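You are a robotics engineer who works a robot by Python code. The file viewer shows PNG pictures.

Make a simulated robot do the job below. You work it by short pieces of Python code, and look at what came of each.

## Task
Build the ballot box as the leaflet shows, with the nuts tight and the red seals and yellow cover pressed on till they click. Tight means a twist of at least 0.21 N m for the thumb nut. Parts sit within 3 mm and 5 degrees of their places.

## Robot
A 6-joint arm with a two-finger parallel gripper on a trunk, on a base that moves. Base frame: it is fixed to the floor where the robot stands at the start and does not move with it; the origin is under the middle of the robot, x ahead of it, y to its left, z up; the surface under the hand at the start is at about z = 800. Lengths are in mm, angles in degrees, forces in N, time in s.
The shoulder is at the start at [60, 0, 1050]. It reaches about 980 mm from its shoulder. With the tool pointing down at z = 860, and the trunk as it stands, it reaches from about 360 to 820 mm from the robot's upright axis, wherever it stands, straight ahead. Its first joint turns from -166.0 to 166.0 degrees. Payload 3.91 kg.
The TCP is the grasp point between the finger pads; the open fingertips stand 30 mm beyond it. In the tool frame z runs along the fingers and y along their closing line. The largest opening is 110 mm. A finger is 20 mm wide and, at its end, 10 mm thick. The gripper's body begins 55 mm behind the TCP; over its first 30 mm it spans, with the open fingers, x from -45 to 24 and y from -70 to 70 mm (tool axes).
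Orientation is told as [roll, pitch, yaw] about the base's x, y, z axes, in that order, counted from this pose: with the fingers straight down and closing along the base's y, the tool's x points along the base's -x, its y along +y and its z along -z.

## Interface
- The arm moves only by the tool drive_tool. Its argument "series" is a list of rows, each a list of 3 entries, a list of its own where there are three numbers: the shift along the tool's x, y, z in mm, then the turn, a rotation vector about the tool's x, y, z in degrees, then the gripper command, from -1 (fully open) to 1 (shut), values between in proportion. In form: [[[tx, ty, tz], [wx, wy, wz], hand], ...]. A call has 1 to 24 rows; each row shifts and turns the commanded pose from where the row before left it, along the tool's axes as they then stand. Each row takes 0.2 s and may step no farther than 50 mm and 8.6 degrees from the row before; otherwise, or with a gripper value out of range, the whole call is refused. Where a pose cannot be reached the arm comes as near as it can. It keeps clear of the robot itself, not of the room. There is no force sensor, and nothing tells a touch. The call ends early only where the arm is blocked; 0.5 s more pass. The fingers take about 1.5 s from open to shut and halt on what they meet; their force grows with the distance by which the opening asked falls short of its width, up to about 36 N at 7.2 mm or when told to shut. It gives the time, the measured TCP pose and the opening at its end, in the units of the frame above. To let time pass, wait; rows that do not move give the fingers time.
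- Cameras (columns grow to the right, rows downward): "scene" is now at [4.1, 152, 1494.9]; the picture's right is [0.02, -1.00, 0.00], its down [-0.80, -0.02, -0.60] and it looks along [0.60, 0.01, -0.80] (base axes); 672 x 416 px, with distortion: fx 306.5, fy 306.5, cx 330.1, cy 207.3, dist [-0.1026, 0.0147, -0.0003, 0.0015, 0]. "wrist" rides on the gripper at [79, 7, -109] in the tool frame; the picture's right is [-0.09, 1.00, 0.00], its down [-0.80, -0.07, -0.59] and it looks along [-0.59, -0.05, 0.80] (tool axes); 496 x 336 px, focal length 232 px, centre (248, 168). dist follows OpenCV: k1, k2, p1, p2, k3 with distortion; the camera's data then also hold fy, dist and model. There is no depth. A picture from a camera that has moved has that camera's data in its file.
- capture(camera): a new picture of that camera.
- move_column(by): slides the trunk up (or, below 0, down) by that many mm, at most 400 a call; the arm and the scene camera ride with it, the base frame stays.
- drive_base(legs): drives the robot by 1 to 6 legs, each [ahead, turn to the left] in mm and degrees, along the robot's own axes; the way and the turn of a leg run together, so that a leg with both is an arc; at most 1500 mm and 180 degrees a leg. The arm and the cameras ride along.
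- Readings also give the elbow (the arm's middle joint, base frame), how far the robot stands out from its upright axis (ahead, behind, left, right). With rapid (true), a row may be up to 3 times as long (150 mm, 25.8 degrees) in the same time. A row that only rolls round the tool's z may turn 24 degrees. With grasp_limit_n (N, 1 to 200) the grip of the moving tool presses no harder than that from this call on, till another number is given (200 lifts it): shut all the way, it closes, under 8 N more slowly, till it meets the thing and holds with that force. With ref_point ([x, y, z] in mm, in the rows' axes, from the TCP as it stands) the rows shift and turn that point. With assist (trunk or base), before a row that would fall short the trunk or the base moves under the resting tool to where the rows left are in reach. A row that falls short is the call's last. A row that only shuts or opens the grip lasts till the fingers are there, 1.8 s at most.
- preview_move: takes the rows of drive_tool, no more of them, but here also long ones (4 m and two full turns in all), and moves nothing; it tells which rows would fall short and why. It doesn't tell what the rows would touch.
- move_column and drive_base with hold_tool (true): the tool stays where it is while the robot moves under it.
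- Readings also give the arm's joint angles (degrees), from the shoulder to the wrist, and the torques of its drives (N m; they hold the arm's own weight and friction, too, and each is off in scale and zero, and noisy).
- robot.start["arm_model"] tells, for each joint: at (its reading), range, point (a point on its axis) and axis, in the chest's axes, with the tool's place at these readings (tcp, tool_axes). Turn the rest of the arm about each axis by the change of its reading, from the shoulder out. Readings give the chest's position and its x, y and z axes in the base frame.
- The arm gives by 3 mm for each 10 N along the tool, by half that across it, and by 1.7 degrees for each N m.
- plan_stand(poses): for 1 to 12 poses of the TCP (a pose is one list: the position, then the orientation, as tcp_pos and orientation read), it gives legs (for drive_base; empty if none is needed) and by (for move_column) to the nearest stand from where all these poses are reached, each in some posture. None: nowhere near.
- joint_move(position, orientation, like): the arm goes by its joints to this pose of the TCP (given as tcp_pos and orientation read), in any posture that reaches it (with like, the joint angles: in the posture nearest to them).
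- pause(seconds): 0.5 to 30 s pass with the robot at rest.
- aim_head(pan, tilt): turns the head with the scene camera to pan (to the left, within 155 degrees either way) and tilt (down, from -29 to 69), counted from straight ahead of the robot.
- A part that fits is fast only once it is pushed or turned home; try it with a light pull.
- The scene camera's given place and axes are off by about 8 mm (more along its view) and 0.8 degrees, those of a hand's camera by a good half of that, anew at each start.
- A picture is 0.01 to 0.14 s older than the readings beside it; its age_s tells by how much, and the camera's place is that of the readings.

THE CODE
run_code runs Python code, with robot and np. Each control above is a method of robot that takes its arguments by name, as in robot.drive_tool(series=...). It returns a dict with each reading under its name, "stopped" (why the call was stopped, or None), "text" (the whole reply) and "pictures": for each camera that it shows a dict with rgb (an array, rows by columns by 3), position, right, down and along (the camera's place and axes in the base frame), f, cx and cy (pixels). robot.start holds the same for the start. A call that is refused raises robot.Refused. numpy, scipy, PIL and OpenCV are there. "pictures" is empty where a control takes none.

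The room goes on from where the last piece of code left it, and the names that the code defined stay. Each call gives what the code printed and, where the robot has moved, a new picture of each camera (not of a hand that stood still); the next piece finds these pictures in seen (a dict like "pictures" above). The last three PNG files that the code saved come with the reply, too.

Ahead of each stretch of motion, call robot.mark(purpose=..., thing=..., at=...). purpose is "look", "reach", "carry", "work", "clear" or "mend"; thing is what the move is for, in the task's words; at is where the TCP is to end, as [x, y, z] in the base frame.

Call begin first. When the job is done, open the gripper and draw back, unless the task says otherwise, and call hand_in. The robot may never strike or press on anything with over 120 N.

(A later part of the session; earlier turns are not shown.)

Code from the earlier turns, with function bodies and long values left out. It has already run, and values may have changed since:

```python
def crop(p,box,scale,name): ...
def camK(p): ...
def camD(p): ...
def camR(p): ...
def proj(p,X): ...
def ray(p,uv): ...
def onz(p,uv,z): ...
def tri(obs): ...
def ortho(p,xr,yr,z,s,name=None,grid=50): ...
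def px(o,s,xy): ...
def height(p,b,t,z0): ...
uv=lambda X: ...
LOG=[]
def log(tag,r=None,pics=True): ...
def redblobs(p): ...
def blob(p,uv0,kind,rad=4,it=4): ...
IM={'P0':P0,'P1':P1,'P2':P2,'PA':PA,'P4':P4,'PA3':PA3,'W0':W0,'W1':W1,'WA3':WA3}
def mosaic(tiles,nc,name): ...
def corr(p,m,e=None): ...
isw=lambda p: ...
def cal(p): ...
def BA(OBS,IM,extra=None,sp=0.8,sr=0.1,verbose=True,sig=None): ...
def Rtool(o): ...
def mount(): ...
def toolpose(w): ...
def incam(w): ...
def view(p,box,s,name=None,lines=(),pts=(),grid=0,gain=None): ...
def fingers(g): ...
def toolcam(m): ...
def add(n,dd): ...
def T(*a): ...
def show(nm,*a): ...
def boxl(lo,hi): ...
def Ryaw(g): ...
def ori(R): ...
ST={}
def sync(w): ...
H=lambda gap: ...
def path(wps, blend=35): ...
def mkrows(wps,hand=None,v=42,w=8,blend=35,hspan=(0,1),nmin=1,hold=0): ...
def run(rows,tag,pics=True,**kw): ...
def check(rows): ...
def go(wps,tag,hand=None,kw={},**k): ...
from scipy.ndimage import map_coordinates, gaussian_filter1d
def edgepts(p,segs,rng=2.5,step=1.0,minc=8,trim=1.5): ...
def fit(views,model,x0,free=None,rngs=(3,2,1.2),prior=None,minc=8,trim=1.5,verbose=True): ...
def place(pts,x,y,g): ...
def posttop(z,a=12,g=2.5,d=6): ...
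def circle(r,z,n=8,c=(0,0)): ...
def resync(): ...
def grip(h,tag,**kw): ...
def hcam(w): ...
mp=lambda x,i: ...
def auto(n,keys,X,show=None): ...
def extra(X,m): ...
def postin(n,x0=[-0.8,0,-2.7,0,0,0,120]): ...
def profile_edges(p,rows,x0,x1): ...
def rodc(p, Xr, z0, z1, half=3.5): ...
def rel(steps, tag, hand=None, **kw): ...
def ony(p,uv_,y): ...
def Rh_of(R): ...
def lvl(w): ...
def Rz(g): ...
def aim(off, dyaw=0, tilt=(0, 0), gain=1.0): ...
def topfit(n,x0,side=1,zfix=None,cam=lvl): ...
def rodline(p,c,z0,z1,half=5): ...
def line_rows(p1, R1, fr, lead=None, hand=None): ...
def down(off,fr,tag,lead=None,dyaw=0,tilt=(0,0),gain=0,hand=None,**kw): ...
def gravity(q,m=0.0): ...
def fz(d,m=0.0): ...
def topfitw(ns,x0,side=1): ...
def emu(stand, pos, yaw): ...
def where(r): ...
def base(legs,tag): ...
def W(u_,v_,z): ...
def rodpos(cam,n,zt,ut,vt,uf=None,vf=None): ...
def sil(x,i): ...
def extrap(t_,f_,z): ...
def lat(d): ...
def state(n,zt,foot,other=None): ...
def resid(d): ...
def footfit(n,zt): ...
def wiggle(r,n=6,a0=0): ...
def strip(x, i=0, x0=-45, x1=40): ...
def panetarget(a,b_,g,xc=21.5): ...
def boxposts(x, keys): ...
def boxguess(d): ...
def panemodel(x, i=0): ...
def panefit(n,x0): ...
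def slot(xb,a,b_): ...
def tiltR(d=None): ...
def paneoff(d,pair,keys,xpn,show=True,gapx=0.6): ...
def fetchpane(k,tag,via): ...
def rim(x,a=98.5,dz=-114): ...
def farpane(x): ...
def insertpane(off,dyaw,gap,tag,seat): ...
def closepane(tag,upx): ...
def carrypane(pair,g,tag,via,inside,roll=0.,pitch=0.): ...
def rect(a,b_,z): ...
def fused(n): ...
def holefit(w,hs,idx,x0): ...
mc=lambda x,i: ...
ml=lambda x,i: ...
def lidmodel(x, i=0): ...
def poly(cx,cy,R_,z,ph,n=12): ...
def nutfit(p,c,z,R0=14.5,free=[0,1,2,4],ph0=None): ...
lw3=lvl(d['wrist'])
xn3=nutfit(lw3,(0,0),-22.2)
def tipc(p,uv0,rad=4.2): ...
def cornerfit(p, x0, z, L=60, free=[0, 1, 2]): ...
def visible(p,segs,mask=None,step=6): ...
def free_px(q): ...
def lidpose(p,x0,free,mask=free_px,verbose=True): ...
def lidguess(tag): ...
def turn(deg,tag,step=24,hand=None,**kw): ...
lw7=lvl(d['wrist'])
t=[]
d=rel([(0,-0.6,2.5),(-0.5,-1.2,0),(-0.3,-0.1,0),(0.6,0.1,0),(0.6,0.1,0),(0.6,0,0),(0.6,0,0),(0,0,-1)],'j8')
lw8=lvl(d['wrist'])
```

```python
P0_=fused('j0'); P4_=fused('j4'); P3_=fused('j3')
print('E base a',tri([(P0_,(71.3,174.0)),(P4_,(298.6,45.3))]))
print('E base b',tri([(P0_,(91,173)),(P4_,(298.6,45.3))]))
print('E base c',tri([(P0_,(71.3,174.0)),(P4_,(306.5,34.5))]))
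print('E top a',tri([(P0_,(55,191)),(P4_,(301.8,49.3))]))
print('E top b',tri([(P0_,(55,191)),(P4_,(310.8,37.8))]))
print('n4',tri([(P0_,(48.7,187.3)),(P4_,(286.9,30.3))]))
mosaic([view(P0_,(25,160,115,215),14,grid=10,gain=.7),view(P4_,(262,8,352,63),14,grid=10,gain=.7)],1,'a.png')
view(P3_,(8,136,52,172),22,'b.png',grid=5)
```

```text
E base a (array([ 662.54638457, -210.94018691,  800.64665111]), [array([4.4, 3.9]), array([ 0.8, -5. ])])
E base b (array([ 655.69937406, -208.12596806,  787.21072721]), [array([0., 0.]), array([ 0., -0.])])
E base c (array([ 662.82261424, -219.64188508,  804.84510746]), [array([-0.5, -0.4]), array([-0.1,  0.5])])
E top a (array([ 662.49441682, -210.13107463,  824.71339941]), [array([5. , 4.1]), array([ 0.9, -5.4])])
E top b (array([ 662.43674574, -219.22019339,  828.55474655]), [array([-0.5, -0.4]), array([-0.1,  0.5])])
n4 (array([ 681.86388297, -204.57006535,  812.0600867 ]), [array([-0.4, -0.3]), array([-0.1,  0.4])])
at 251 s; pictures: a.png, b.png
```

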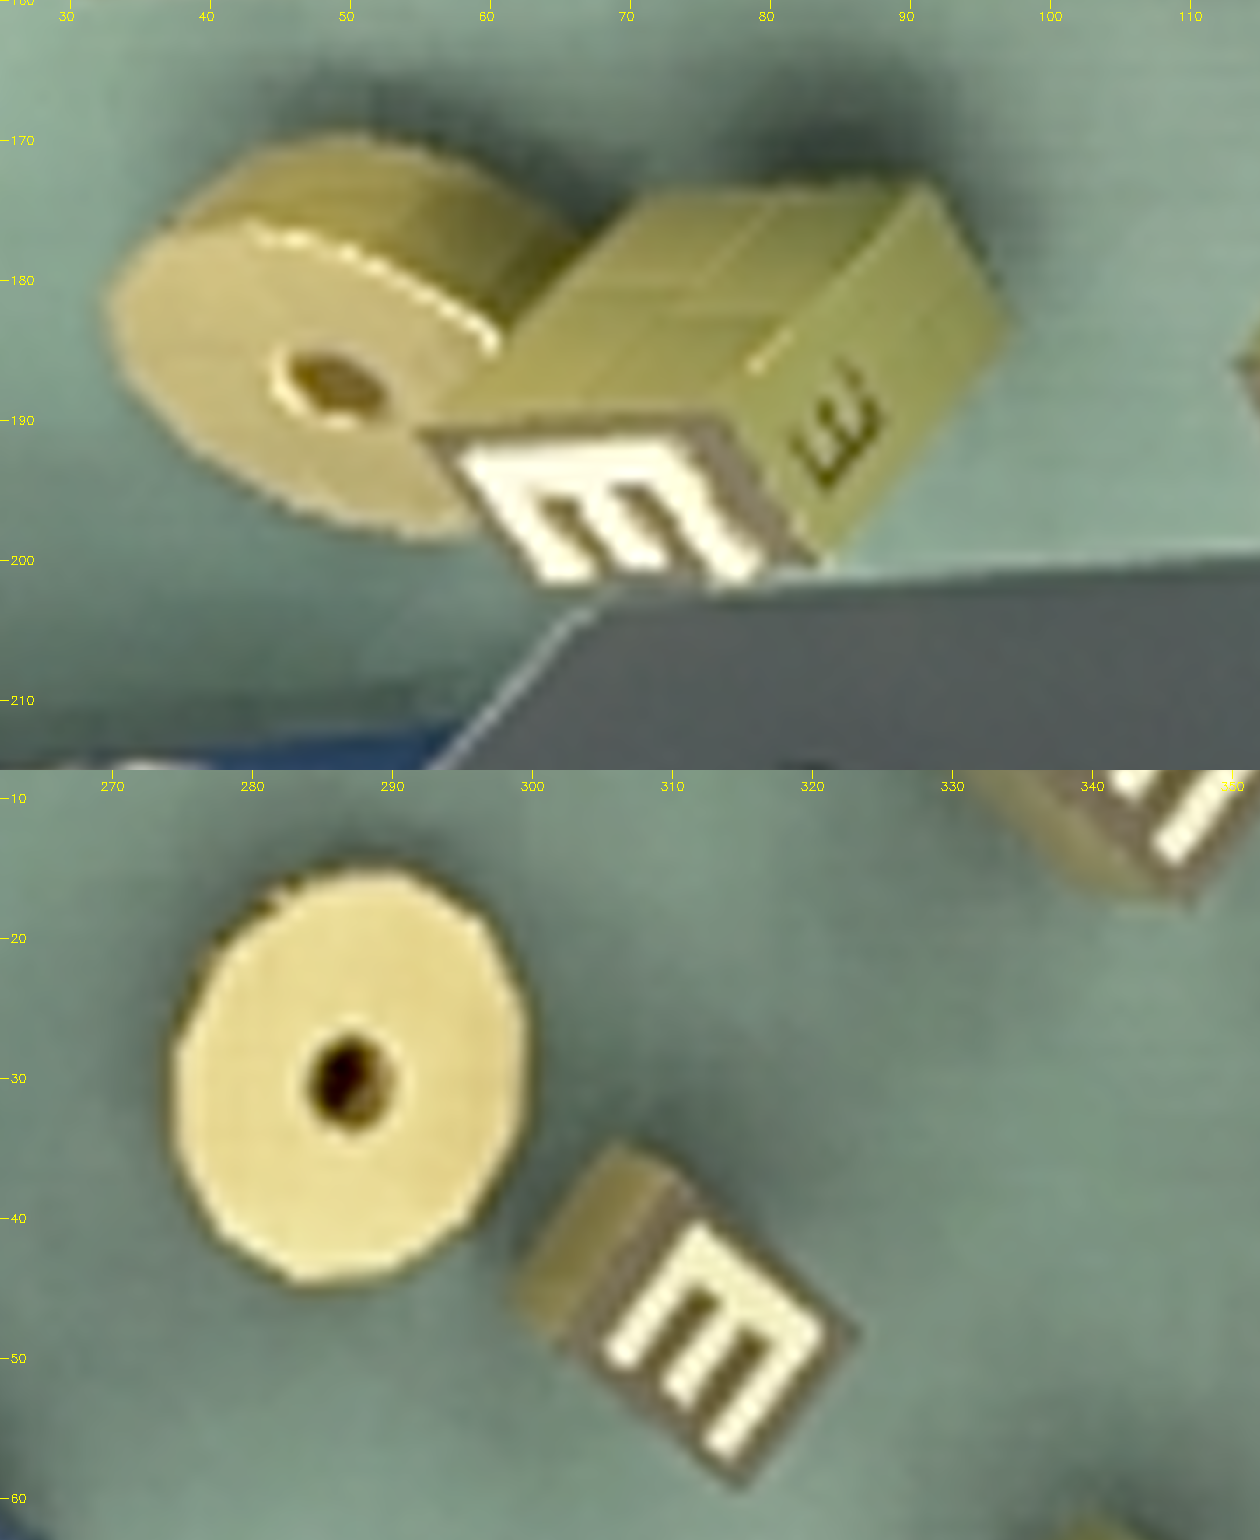

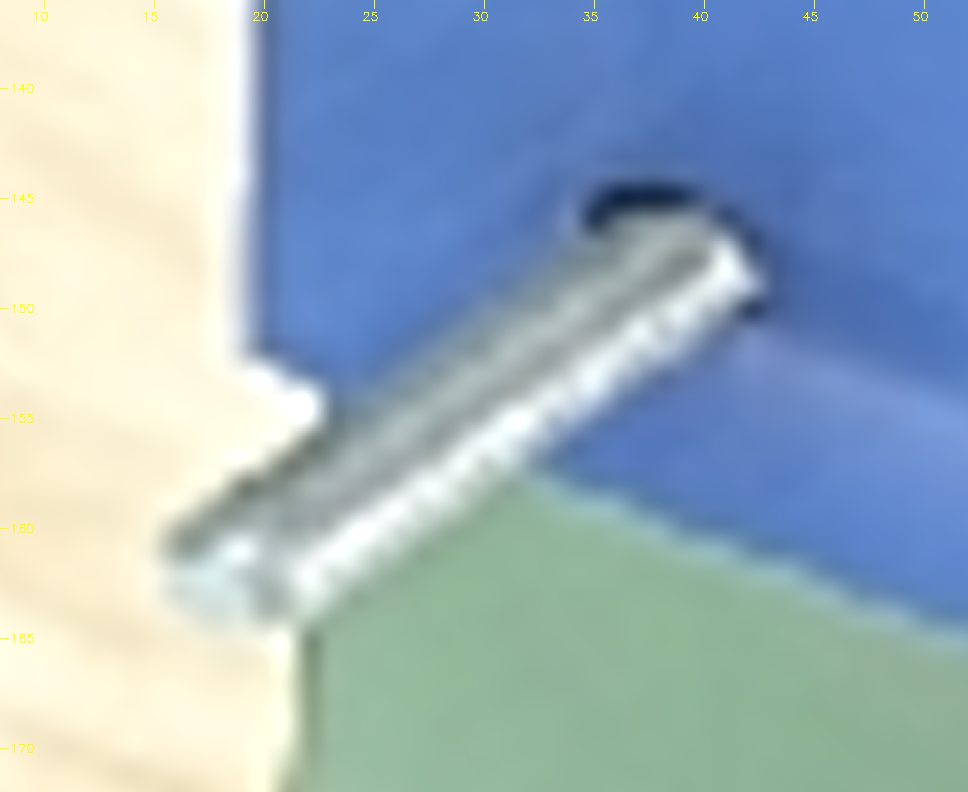

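```python
robot.mark(purpose='mend',thing='thumb nut',at=[677,-144,1009])
d=rel([(-0.3,0,5),(0,0,4),(0,0,1)],'j9'); print('fz',fz(d),lat(d))
lw9=lvl(d['wrist']); hp9=hcam(d['wrist'])
view(hp9,(226,76,266,126),22,'a.png',grid=5,gain=.7)
o=P3_['position']; 
b_=onz(P3_,(38.6,147.6),941.7)[0]; dd=ray(P3_,(18.0,162.3))[0]; t_=np.dot(b_[:2]-o[:2],dd[:2])/np.dot(dd[:2],dd[:2]); print(b_,o+dd*t_)
for z in(-19,-20,-21): print(z,onz(hp9,(245.75,136.65),z)[0].round(2))
print(onz(hp9,(245.6,108.6),-30)[0].round(2))
```

```text
j9 t 251.9 tcp [ 678.54 -142.65 1008.59] [-0.45 -0.22 52.97] err [ 2.41 -0.57 -0.42] [-0.45 -0.22 -0.03] read [678.1, -144.2, 1008.7] gap 25.2
   q [31.5, 32.0, 0.0, 88.6, 0.1, 58.9, -68.2] tau [-0.16, -21.13, 0.11, -7.62, -0.08, 0.12, -0.01] chestz 1050.0
fz 0.3297664139020062 (np.float64(-0.3), 0.4)
[774.63227703  57.02875372 941.7       ] [774.45820115  57.06043146 968.57500529]
-19 [ -1.56  -0.09 -19.  ]
-20 [ -1.02  -0.15 -20.  ]
-21 [ -0.48  -0.2  -21.  ]
[-14.97   0.95 -30.  ]
at 252 s; pictures: scene, wrist, a.png
```

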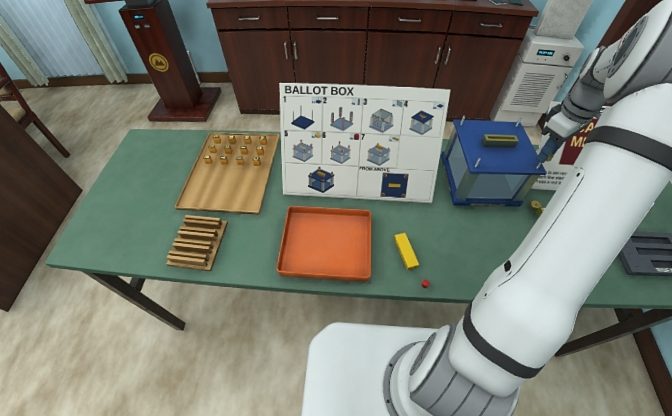

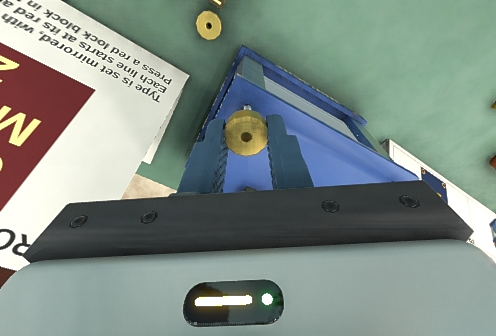

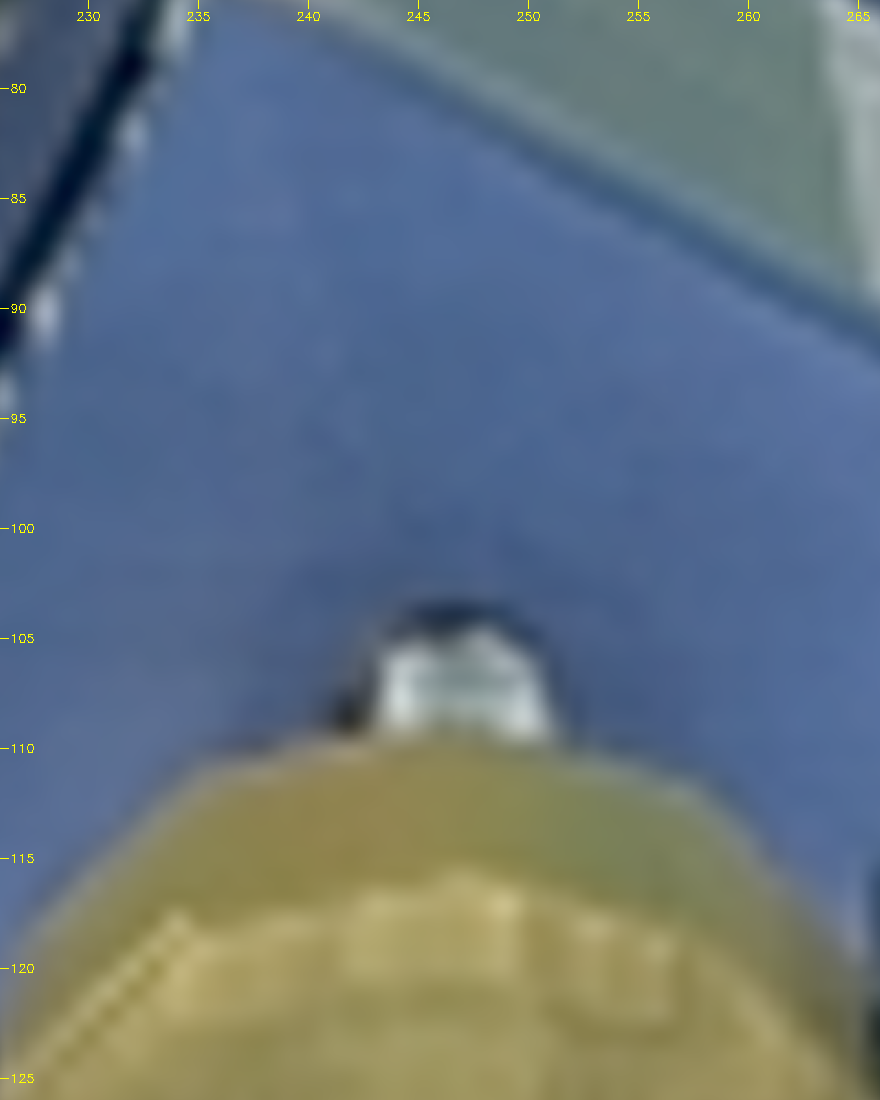

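```python
for z in(-65,-67,-69): print(z,'rod near side',onz(lw9,(247.0,104.7),z)[0].round(2),'hole near edge',onz(lw9,(246.3,103.2),z)[0].round(2))
print('nut hole',onz(lw9,(245.75,136.65),-20)[0].round(2))
for q in LOG:
    if 'cmd' in q and q['tag'][0] in 'abcdi' : print(q['tag'],q['cmd'][0].round(1),q['r']['tcp_pos'][2],round(toolpose(q['wrist'])[0][2],1),q['r']['finger_gap'],round(fz(q),1))
```

```text
-65 rod near side [ -3.76   0.3  -65.  ] hole near edge [ -4.98  -0.13 -65.  ]
-67 rod near side [ -2.99   0.21 -67.  ] hole near edge [ -4.22  -0.22 -67.  ]
-69 rod near side [ -2.21   0.13 -69.  ] hole near edge [ -3.46  -0.31 -69.  ]
nut hole [ -0.94  -0.31 -20.  ]
a1 [ 741. -468. 1000.] 1000.6 1000.6 56.0 0.9
a2 [ 741.3 -467.7  919. ] 919.1 919.3 39.9 0.0
a3 [ 741.3 -467.7  919. ] 920.2 919.4 24.0 0.4
a4 [ 677. -145. 1148.] 1146.5 1147.8 24.0 -0.0
a5 [ 677.4 -144.9 1086.5] 1083.9 1085.4 24.0 -0.4
a6 [ 677.3 -145.2  952.5] 1057.5 1057.5 24.0 -0.8
a7 [ 676.6 -145.9 1052.5] 1053.6 1052.5 24.0 -0.8
a8 [ 676.2 -146.1 1038.5] 1038.5 1038.4 24.0 -2.0
a9 [ 675.8 -146.2 1002.5] 1002.6 1002.7 24.0 -1.4
a10 [ 675.8 -146.2  948.5] 950.0 948.7 24.0 -4.0
a11 [ 675.3 -146.4  931.5] 931.6 933.2 24.0 -2.2
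a12 [ 675.3 -146.4  928.5] 931.2 932.7 24.0 6.0
b0 [ 675.3 -146.4  928.5] 928.7 928.0 44.0 -1.8
b1 [ 838. -599.  990.] 990.6 990.2 51.7 1.6
b2 [ 836.9 -599.3  919.5] 919.2 919.1 35.9 2.4
b3 [ 836.9 -599.3  919.5] 919.6 919.5 23.9 1.9
b4 [ 827.8  -90.9 1149. ] 1150.2 1149.0 23.9 -0.0
b5 [ 827.4  -91.9 1089. ] 1094.5 1094.4 23.9 9.7
b6 [ 828.3  -91.6 1089. ] 1089.8 1089.8 23.9 -0.2
b7 [ 828.3  -91.6 1058. ] 1058.8 1058.0 23.9 -0.6
b8 [ 828.3  -91.6 1003. ] 1004.5 1003.8 23.9 0.2
b9 [828.6 -92.5 947. ] 947.4 947.0 23.9 0.6
b10 [828.6 -92.5 936. ] 938.9 938.9 23.9 5.5
c0 [828.6 -92.5 936. ] 936.6 935.7 43.9 1.5
c1 [ 600. -130. 1130.] 1129.6 1129.3 52.1 0.2
c2 [348.5 489.8 992. ] 992.1 991.1 52.1 -0.5
c3 [348.6 493.2 915.1] 915.7 916.1 36.0 0.6
c4 [348.6 493.2 915.1] 915.4 915.8 23.8 -0.5
c5 [ 774.4   60.4 1146. ] 1147.5 1148.0 23.8 0.8
c6 [ 771.9   61.5 1090.5] 1091.7 1092.2 23.8 0.9
c7 [ 772.5   62.1 1081.5] 1081.9 1081.2 23.8 0.1
c8 [ 772.5   62.1 1049.5] 1060.1 1059.5 23.8 18.1
c9 [ 773.2   61.5 1054.5] 1059.5 1059.4 23.8 7.5
c10 [ 774.1   61.6 1054.5] 1054.9 1056.4 23.8 1.4
c11 [ 773.8   62.3 1004.5] 1007.5 1006.3 23.8 1.0
c12 [773.3  62.9 942.5] 943.9 943.9 23.8 -0.7
c13 [773.3  62.9 930.5] 933.0 933.1 23.8 -0.2
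d0 [773.3  62.9 930.5] 932.8 932.8 43.7 2.1
d1 [ 773.3   62.9 1105.5] 1107.5 1107.6 55.8 1.0
d2 [275.2 479.8 985. ] 982.4 982.9 50.4 -1.6
d3 [274.6 478.3 918.5] 915.6 918.5 36.2 -2.6
d4 [271.9 479.4 918.5] 917.6 917.5 23.8 -1.2
d5 [ 623.2    7.3 1103. ] 1104.3 1105.2 23.8 -1.8
d6 [ 622.7    8.4 1073. ] 1073.7 1075.2 23.8 -1.6
d7 [ 622.     8.2 1056. ] 1061.4 1060.8 23.8 9.6
d8 [ 622.     8.2 1055. ] 1055.7 1056.0 23.8 0.2
d9 [ 621.5    9.2 1005. ] 1006.3 1005.0 23.8 -0.3
d10 [621.3   9.  945. ] 947.0 946.7 23.8 -1.8
d11 [621.3   9.  932.6] 933.8 934.2 23.8 -2.6
i0 [656.1 -87.2 928.6] 928.0 929.4 18.6 -0.9
i1 [485.2 -84.3 880. ] 878.7 879.5 42.2 -2.2
i2 [484.4 -86.4 839.8] 838.5 839.5 33.0 -5.8
i3 [484.4 -86.4 839.8] 838.4 839.5 21.5 -6.8
i4 [ 724.2  -39.6 1014. ] 1014.5 1013.5 21.5 -1.8
i5 [ 724.2  -40.  1009. ] 1008.4 1007.9 21.5 -2.5
i6 [724.2 -40.  983. ] 983.6 982.4 21.5 -3.6
i7 [724.2 -40.  975. ] 979.8 980.4 21.5 5.3
at 252 s; pictures: none, as the robot has not moved
```

```python
robot.mark(purpose='carry',thing='thumb nut',at=[677,-144,998])
d=rel([(-0.25,0.55,-2),(0,0,-2.5),(0,0,-2.5),(0,0,-2),(0,0,-1.5)],'j10'); print('fz',fz(d),lat(d))
view(hcam(d['wrist']),(216,72,286,152),11,'a.png',grid=5,gain=.7)
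```

```text
j10 t 253.0 tcp [ 677.7  -142.25  999.77] [-0.43 -0.28 53.06] err [ 2.15 -0.31  1.27] [-0.43 -0.28  0.06] read [677.5, -143.1, 999.0] gap 25.2
   q [31.5, 32.5, 0.0, 89.4, 0.3, 57.6, -68.3] tau [1.48, -20.1, 0.1, -6.89, -0.48, 0.16, 0.01] chestz 1050.0
fz 2.3448402803774493 (np.float64(2.8), 0.5)
at 253 s; pictures: scene, wrist, a.png
```

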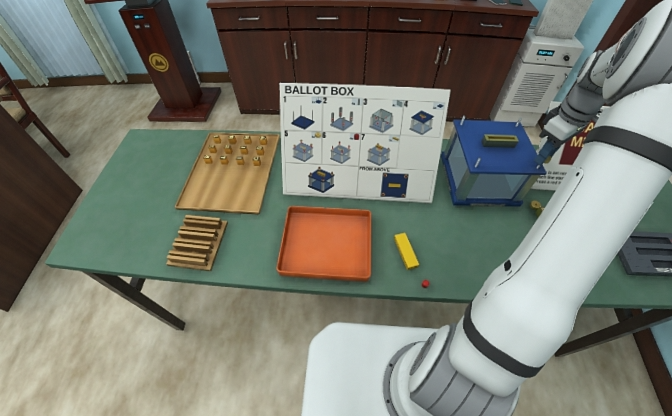

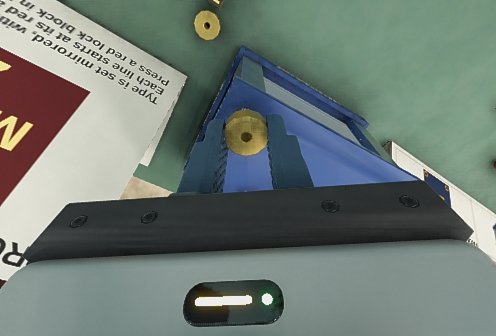

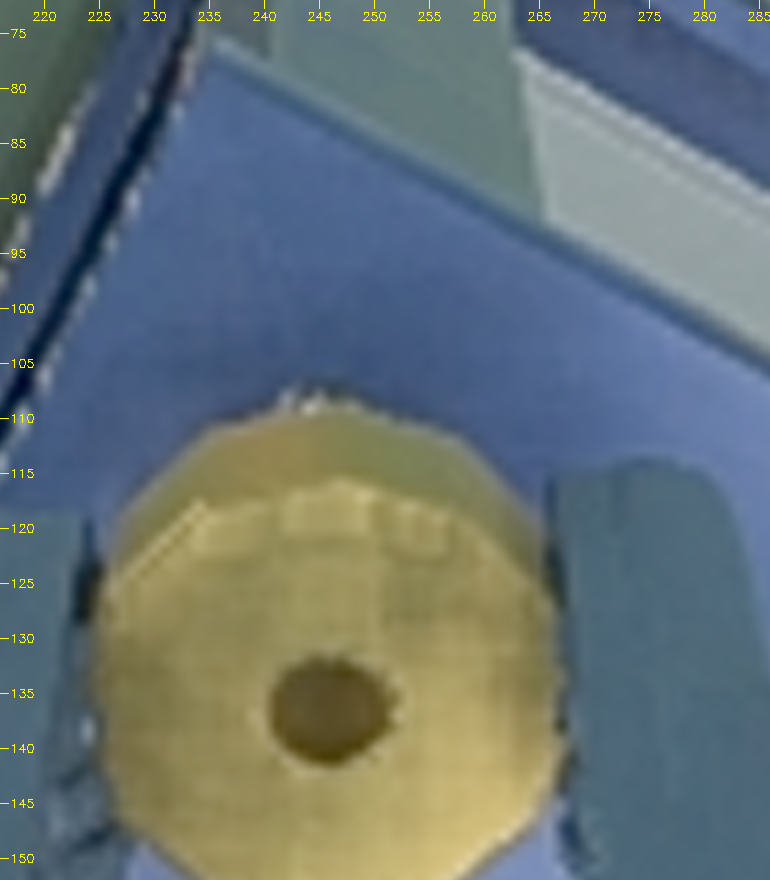

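```python
d=rel([(0,0,-2),(0,0,-2.5),(0,0,-1.5)],'j11'); print('fz',fz(d),lat(d))
view(hcam(d['wrist']),(216,72,286,152),11,'a.png',grid=5,gain=.7)
```

```text
j11 t 254.0 tcp [ 676.66 -142.14  992.35] [-0.51 -0.27 53.08] err [ 1.11 -0.2  -0.15] [-0.51 -0.27  0.08] read [678.4, -142.9, 991.7] gap 25.2
   q [31.4, 32.9, 0.0, 89.8, 0.2, 56.8, -68.2] tau [1.21, -19.88, 0.08, -6.06, -0.45, 0.56, 0.02] chestz 1050.0
fz 2.857937398952116 (np.float64(2.3), 1.9)
at 254 s; pictures: scene, wrist, a.png
```

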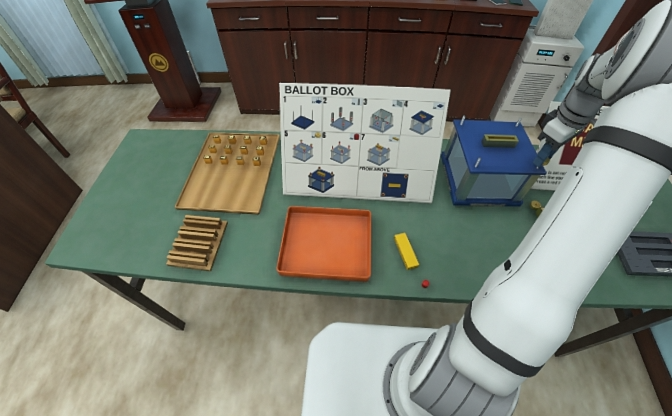

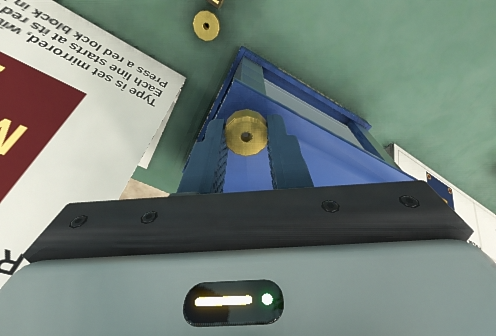

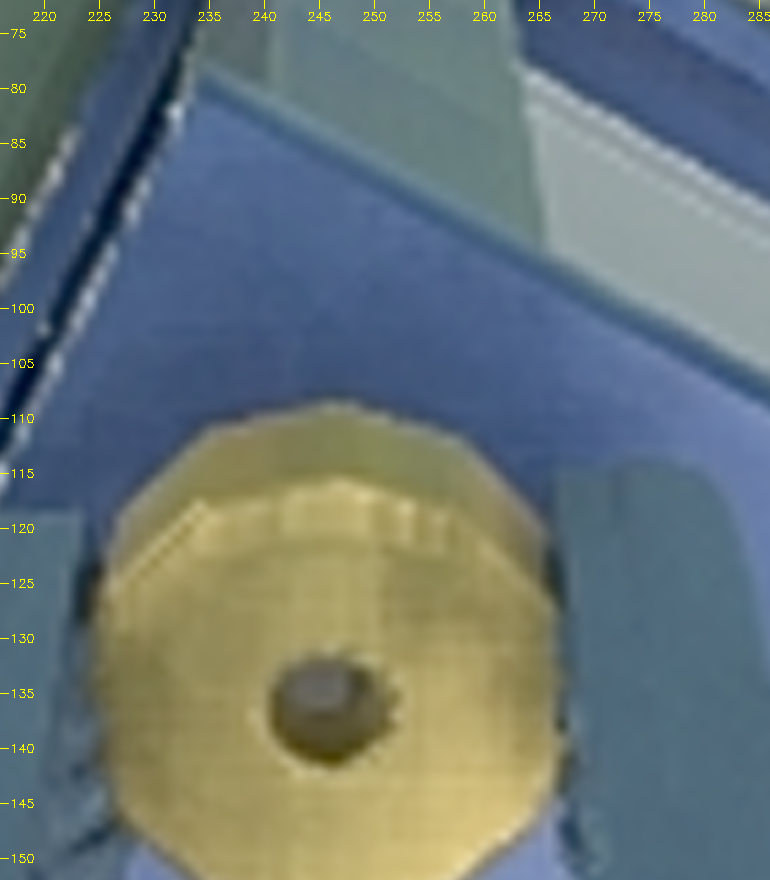

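```python
d=rel([(-0.3,-0.2,-2.5),(0,0,-3),(0,0,-2)],'j12'); print('fz',fz(d),lat(d))
if fz(d)<5.5:
    d=rel([(0,0,-2.5),(0,0,-2.5),(0,0,-1)],'j13'); print('fz',fz(d),lat(d))
view(hcam(d['wrist']),(216,72,286,152),11,'a.png',grid=5,gain=.7)
```

```text
j12 t 254.9 tcp [ 678.31 -142.79  985.05] [-0.5  -0.27 53.12] err [ 2.79 -0.49  0.05] [-0.5  -0.27  0.12] read [678.2, -142.6, 986.0] gap 25.2
   q [31.5, 33.4, 0.0, 90.0, 0.3, 56.0, -68.3] tau [2.57, -20.76, -0.08, -6.39, -0.68, 0.3, -0.05] chestz 1050.0
fz 1.3686838922066416 (np.float64(4.8), 1.0)
j13 t 255.6 tcp [ 677.6 -141.7  979.6] [-0.39 -0.31 53.02] err [2.07 0.61 0.6 ] [-0.39 -0.31  0.02] read [679.1, -143.3, 979.4] gap 25.2
   q [31.5, 33.9, 0.0, 90.2, 0.3, 55.4, -68.3] tau [2.64, -20.37, 0.3, -6.97, -0.59, 0.05, -0.1] chestz 1050.0
fz 2.2712627362630835 (np.float64(5.0), 0.2)
at 256 s; pictures: scene, wrist, a.png
```

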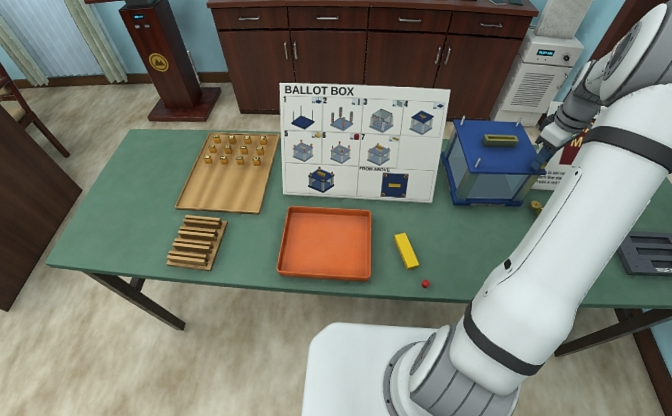

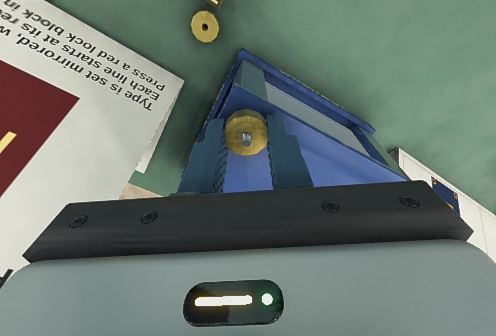

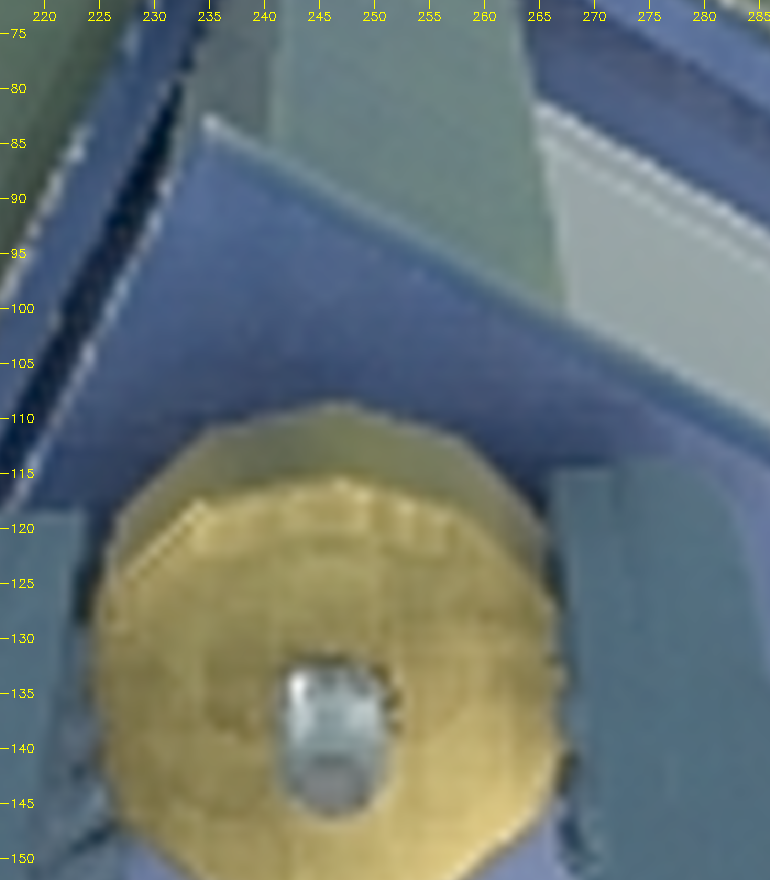

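```python
d=rel([(0.8,0.35,-2),(0,0,-2),(0,0,-1)],'j14'); print('fz',fz(d),lat(d))
view(hcam(d['wrist']),(216,72,286,152),11,'a.png',grid=5,gain=.7)
```

```text
j14 t 256.4 tcp [ 677.89 -142.41  979.08] [-0.49 -0.29 52.95] err [ 2.16 -0.96  5.07] [-0.49 -0.29 -0.05] read [679.1, -141.8, 978.1] gap 25.2
   q [31.4, 34.1, 0.0, 90.3, 0.2, 55.1, -68.2] tau [1.5, -15.49, -0.03, -3.88, -0.43, 0.42, 0.0] chestz 1050.2
fz 11.52906238283996 (np.float64(2.8), 1.4)
at 256 s; pictures: scene, wrist, a.png
```

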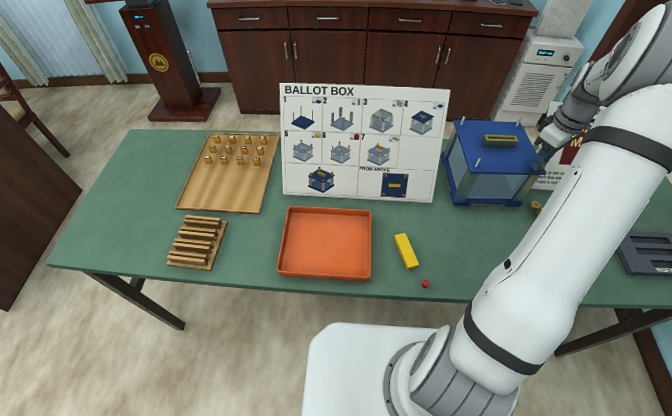

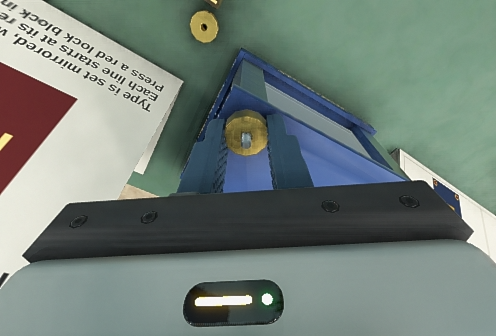

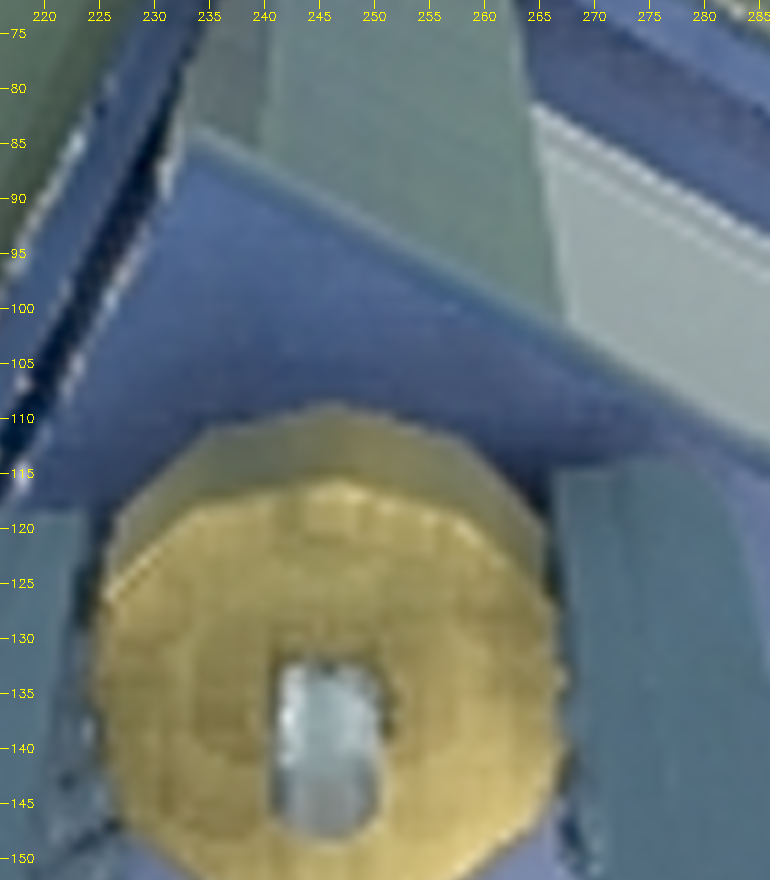

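```python
robot.mark(purpose='work',thing='thumb nut',at=[678,-143,976])
for i,a in enumerate((120,72,42)):
    d=turn(a,'j15'+'abc'[i])
    if abs(d['r']['joint torques'][6])>0.15: break
view(hcam(d['wrist']),(216,72,286,152),11,'a.png',grid=5,gain=.7)
```

```text
j15a t 257.9 tcp [ 678.27 -146.23  978.07] [  0.07  -0.47 -66.99] err [ 2.54 -4.78  4.07] [ 0.07 -0.47  0.01] read [678.5, -145.8, 977.5] gap 25.2
   q [31.5, 34.2, 0.0, 90.2, -0.6, 55.2, 52.2] tau [-5.3, -16.87, -0.08, -4.08, 1.63, 0.67, 0.02] chestz 1049.7
fz 9.0 (np.float64(-10.0), 2.2) T7 0.02
j15b t 259.0 tcp [ 675.36 -144.6   977.34] [   0.14   -0.1  -139.19] err [-0.37 -3.15  3.33] [ 0.14 -0.1  -0.19] read [676.1, -146.3, 978.0] gap 25.2
   q [31.5, 34.1, 0.0, 90.4, -0.5, 55.5, 124.3] tau [-4.23, -17.1, 0.09, -6.34, 1.33, -0.6, 0.02] chestz 1049.9
fz 8.5 (np.float64(-8.0), -2.0) T7 0.02
j15c t 259.8 tcp [ 675.08 -144.28  976.95] [  0.09  -0.03 178.98] err [-0.65 -2.82  2.95] [ 0.09 -0.03 -0.02] read [675.0, -144.1, 977.8] gap 25.2
   q [31.5, 34.1, 0.0, 90.5, -0.2, 55.5, 166.0] tau [-1.71, -18.92, 0.2, -7.85, 0.36, -1.55, 0.06] chestz 1049.9
fz 5.0 (np.float64(-3.2), -5.2) T7 0.06
at 260 s; pictures: scene, wrist, a.png
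```

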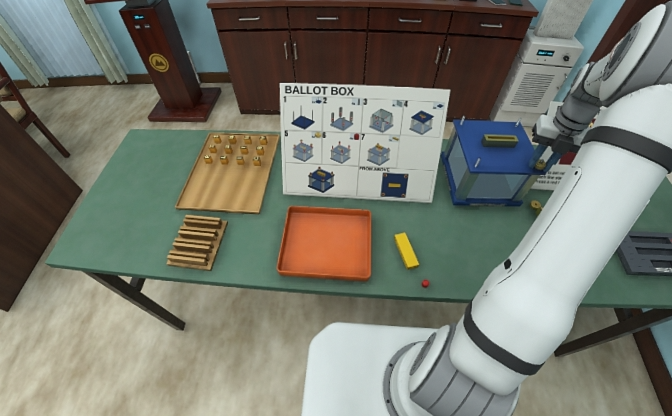

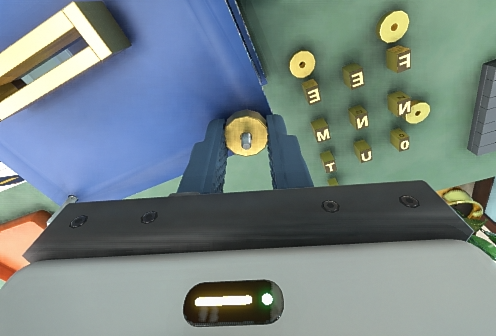

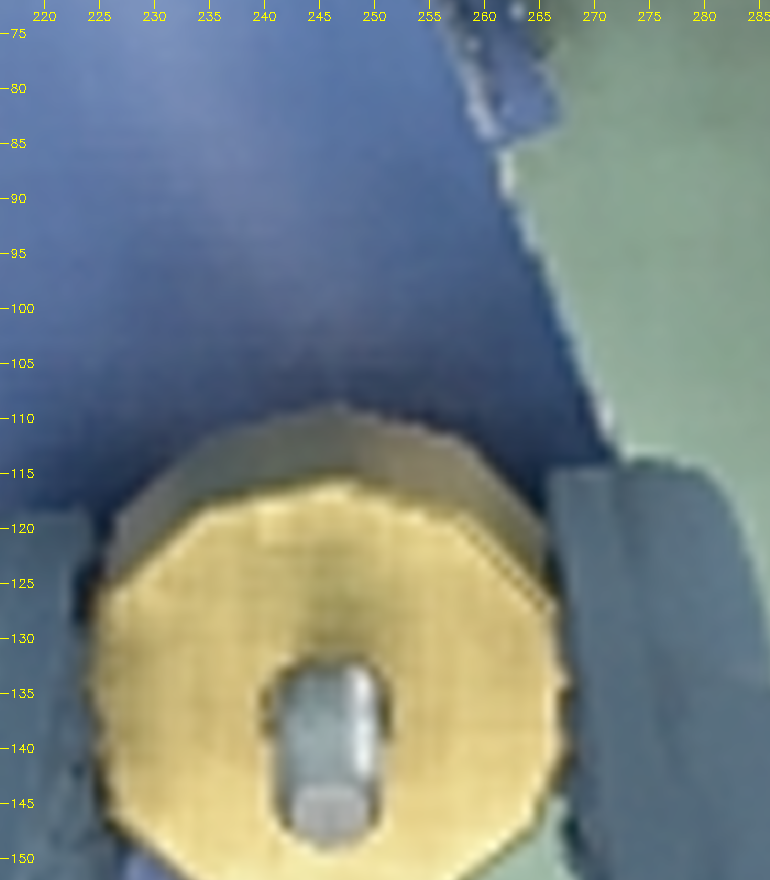

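```python
def shiftrow(pw,h):
    return [(ST['R'].T@(np.array(pw,float)-ST['p'])).round(3).tolist(),[0,0,0],h]
def rewind(pw,deg,tag,then=0,limit=14,gap=37):
    n=int(np.ceil(deg/24-1e-9)); ho=H(gap)
    dz=pw[2]-ST['p'][2]
    rows=[[[0,0,-dz],[0,0,0],ho],[(ST['R'].T@(np.array(pw,float)-ST['p']-[0,0,dz])).round(3).tolist(),[0,0,0],ho],[[0,0,0],[0,0,0],ho]]
    rows+=[[[0,0,0],[0,0,-deg/n],ho]]*n+[[[0,0,0],[0,0,0],ho],[[0,0,0],[0,0,0],1]]
    if then:
        m=int(np.ceil(then/24-1e-9)); rows+=[[[0,0,0],[0,0,then/m],1]]*m
    d=run(rows,tag,grasp_limit_n=limit); print('fz',round(fz(d),1),lat(d),'T7',d['r']['joint torques'][6]); return d
d=rewind([675.5,-142.4,976.8],330,'j16',then=48)
tl=[view(hcam(d['wrist']),(216,102,276,162),7,grid=10,gain=.7)]
tot=48
while abs(d['r']['joint torques'][6])<0.13 and tot<320:
    a=min(48,330-tot); tot+=a; d=turn(a,'j17_%d'%tot); tl.append(view(hcam(d['wrist']),(216,102,276,162),7,grid=10,gain=.7))
mosaic(tl,4 if len(tl)>3 else len(tl),'a.png')
```

```text
j16 t 265.5 tcp [ 677.07 -143.8   976.7 ] [ -0.32   0.26 100.81] err [ 1.57 -1.4  -0.1 ] [-0.32  0.26 -0.19] read [678.3, -142.1, 977.3] gap 26.7
   q [31.5, 34.1, 0.0, 90.4, 0.0, 55.2, -116.0] tau [-0.62, -21.67, 0.37, -7.44, 0.38, -0.45, 0.02] chestz 1050.6
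fz -0.1 (np.float64(-1.2), -1.5) T7 0.02
j17_96 t 267.0 tcp [ 677.53 -143.34  976.62] [-0.37  0.11 52.98] err [ 2.02 -0.94 -0.18] [-0.37  0.11 -0.02] read [678.8, -142.0, 977.2] gap 26.6
   q [31.4, 34.1, 0.0, 90.4, -0.1, 55.2, -67.9] tau [-0.1, -24.26, 0.12, -8.79, 0.0, -0.06, -0.11] chestz 1050.5
fz -5.0 (np.float64(-0.2), -0.2) T7 -0.11
j17_144 t 268.1 tcp [ 677.68 -145.01  978.29] [-0.03 -0.05  4.7 ] err [ 2.18 -2.61  1.49] [-0.03 -0.05 -0.3 ] read [678.8, -145.1, 977.1] gap 25.5
   q [31.5, 34.1, 0.0, 90.3, 0.1, 55.4, -19.9] tau [0.03, -22.83, 0.02, -5.91, 0.12, 0.58, -0.02] chestz 1049.5
fz -2.3 (np.float64(0.1), 1.9) T7 -0.02
j17_192 t 268.9 tcp [ 677.85 -145.19  978.52] [ -0.05   0.15 -43.15] err [ 2.35 -2.79  1.72] [-0.05  0.15 -0.15] read [678.0, -145.1, 976.9] gap 25.5
   q [31.5, 34.2, 0.0, 90.1, 0.0, 55.6, 28.0] tau [-1.26, -22.7, 0.39, -7.23, 0.53, 0.15, 0.03] chestz 1049.5
fz -2.0 (np.float64(-2.4), 0.5) T7 0.03
j17_240 t 269.7 tcp [ 676.34 -144.47  977.95] [  0.05  -0.03 -91.27] err [ 0.84 -2.07  1.15] [ 0.05 -0.03 -0.27] read [677.5, -145.2, 976.8] gap 25.5
   q [31.5, 34.1, 0.0, 90.4, -0.3, 55.3, 76.3] tau [-1.3, -23.37, -0.44, -7.09, 0.46, 0.12, 0.04] chestz 1049.5
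fz -3.3 (np.float64(-2.5), 0.4) T7 0.04
j17_288 t 270.6 tcp [ 675.62 -143.6   975.89] [   0.11    0.3  -139.52] err [ 0.11 -1.2  -0.91] [ 0.11  0.3  -0.52] read [677.4, -144.6, 977.3] gap 25.7
   q [31.6, 34.0, 0.0, 90.5, 0.0, 55.2, 124.3] tau [-1.89, -22.78, 0.29, -7.48, 0.62, -0.14, 0.03] chestz 1049.5
fz -2.3 (np.float64(-3.6), -0.5) T7 0.03
j17_330 t 271.6 tcp [ 675.95 -142.62  976.95] [  0.03   0.19 178.66] err [ 0.45 -0.23  0.15] [ 0.03  0.19 -0.34] read [677.3, -144.1, 977.2] gap 25.7
   q [31.5, 34.1, 0.0, 90.4, -0.1, 55.4, 166.3] tau [-1.4, -22.75, -0.07, -8.68, 0.34, -0.61, 0.01] chestz 1051.0
fz -2.2 (np.float64(-2.6), -2.0) T7 0.01
at 272 s; pictures: scene, wrist, a.png
```

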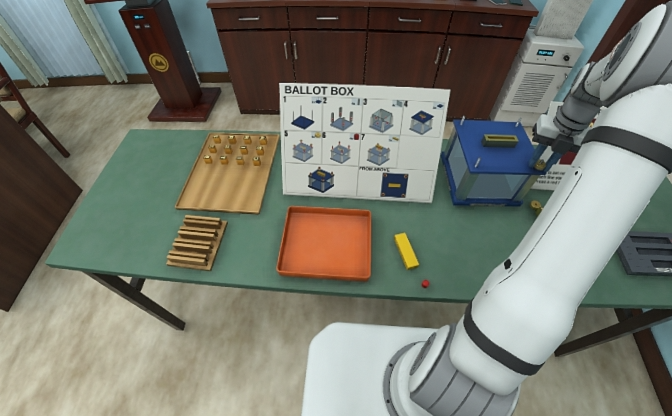

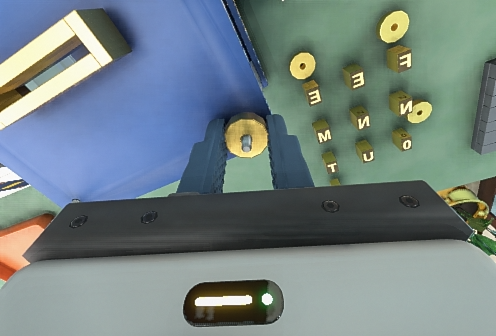

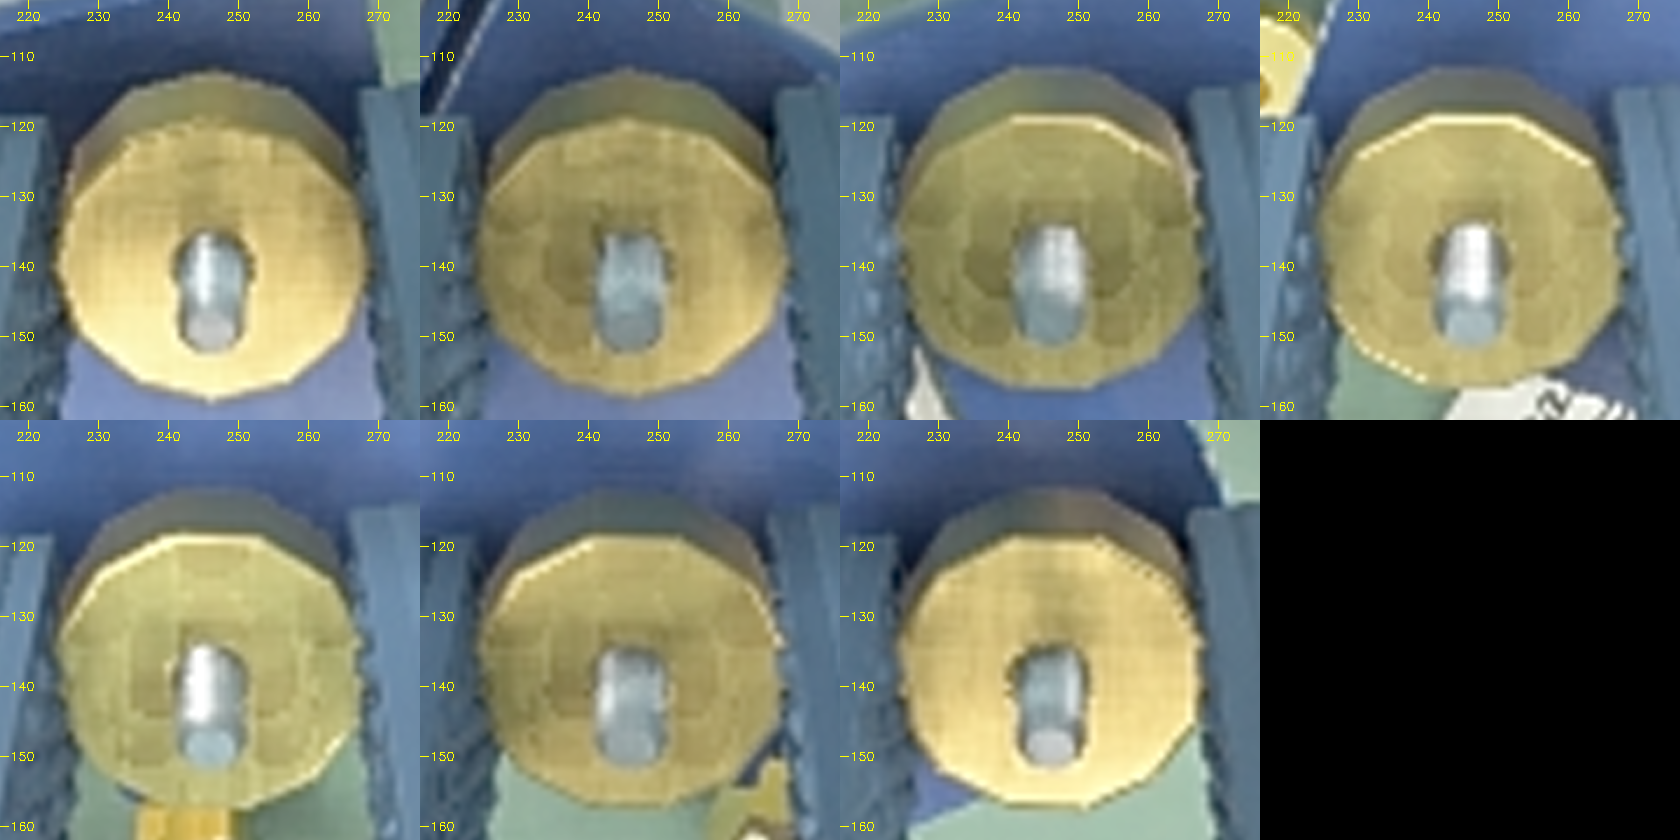

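```python
keys=['j11','j12','j13','j14','j15a','j15b','j15c','j16','j17_96','j17_144','j17_192','j17_240','j17_288','j17_330']
def prof(k,u0=244.5,u1=247.5):
    im=IM[k+'w']['rgb'].astype(float); vs=np.arange(104,162,.1); us=np.linspace(u0,u1,4)
    return vs,np.stack([np.mean([map_coordinates(im[...,c],[vs,np.full_like(vs,u_)],order=1) for u_ in us],0) for c in range(3)],1)
def cross(vs,f,a,b):
    m=(vs>=a)&(vs<=b); g=gaussian_filter1d(f,4,order=1)[m]; return round(float(vs[m][np.argmax(abs(g))]),2)
for k in keys:
    vs,pr=prof(k); f=(pr[:,0]-pr[:,2])/(pr.sum(1)+30)
    e=[cross(vs,f,106,114),cross(vs,f,129,137),cross(vs,f,140,153.5),cross(vs,f,153.8,161)]
    print(k,e,'tip-hole',round(e[2]-e[1],2),'tip-mid',round(e[2]-(e[0]+e[3])/2,2),'tipz',IM[k+'w']['position'][2].round(1))
mosaic([view(hcam(IM[k+'w']),(216,102,276,162),7,grid=10,gain=.7) for k in keys[:8]],4,'a.png')
crop(IM['j17_330s'],(515,135,565,185),14,'b.png')
```

```text
j11 [108.3, 136.6, 141.4, 155.7] tip-hole 4.8 tip-mid 9.4 tipz 1100.5
j12 [108.3, 132.5, 141.6, 155.7] tip-hole 9.1 tip-mid 9.6 tipz 1093.2
j13 [108.4, 132.4, 145.5, 155.6] tip-hole 13.1 tip-mid 13.5 tipz 1087.7
j14 [108.5, 132.3, 147.7, 155.7] tip-hole 15.4 tip-mid 15.6 tipz 1087.2
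j15a [109.0, 132.1, 148.7, 156.4] tip-hole 16.6 tip-mid 16.0 tipz 1086.0
j15b [109.2, 132.7, 148.6, 156.2] tip-hole 15.9 tip-mid 15.9 tipz 1085.8
j15c [108.6, 132.6, 148.2, 156.4] tip-hole 15.6 tip-mid 15.7 tipz 1085.5
j16 [111.5, 135.4, 151.6, 159.5] tip-hole 16.2 tip-mid 16.1 tipz 1085.6
j17_96 [111.5, 135.5, 151.7, 158.7] tip-hole 16.2 tip-mid 16.6 tipz 1085.3
j17_144 [111.4, 134.1, 151.3, 157.7] tip-hole 17.2 tip-mid 16.75 tipz 1086.8
j17_192 [111.4, 133.6, 151.5, 157.3] tip-hole 17.9 tip-mid 17.15 tipz 1087.3
j17_240 [111.6, 134.0, 151.6, 156.9] tip-hole 17.6 tip-mid 17.35 tipz 1086.5
j17_288 [112.4, 134.9, 151.4, 157.5] tip-hole 16.5 tip-mid 16.45 tipz 1084.9
j17_330 [111.5, 135.1, 151.1, 157.6] tip-hole 16.0 tip-mid 16.55 tipz 1085.8
at 272 s; pictures: a.png, b.png
```

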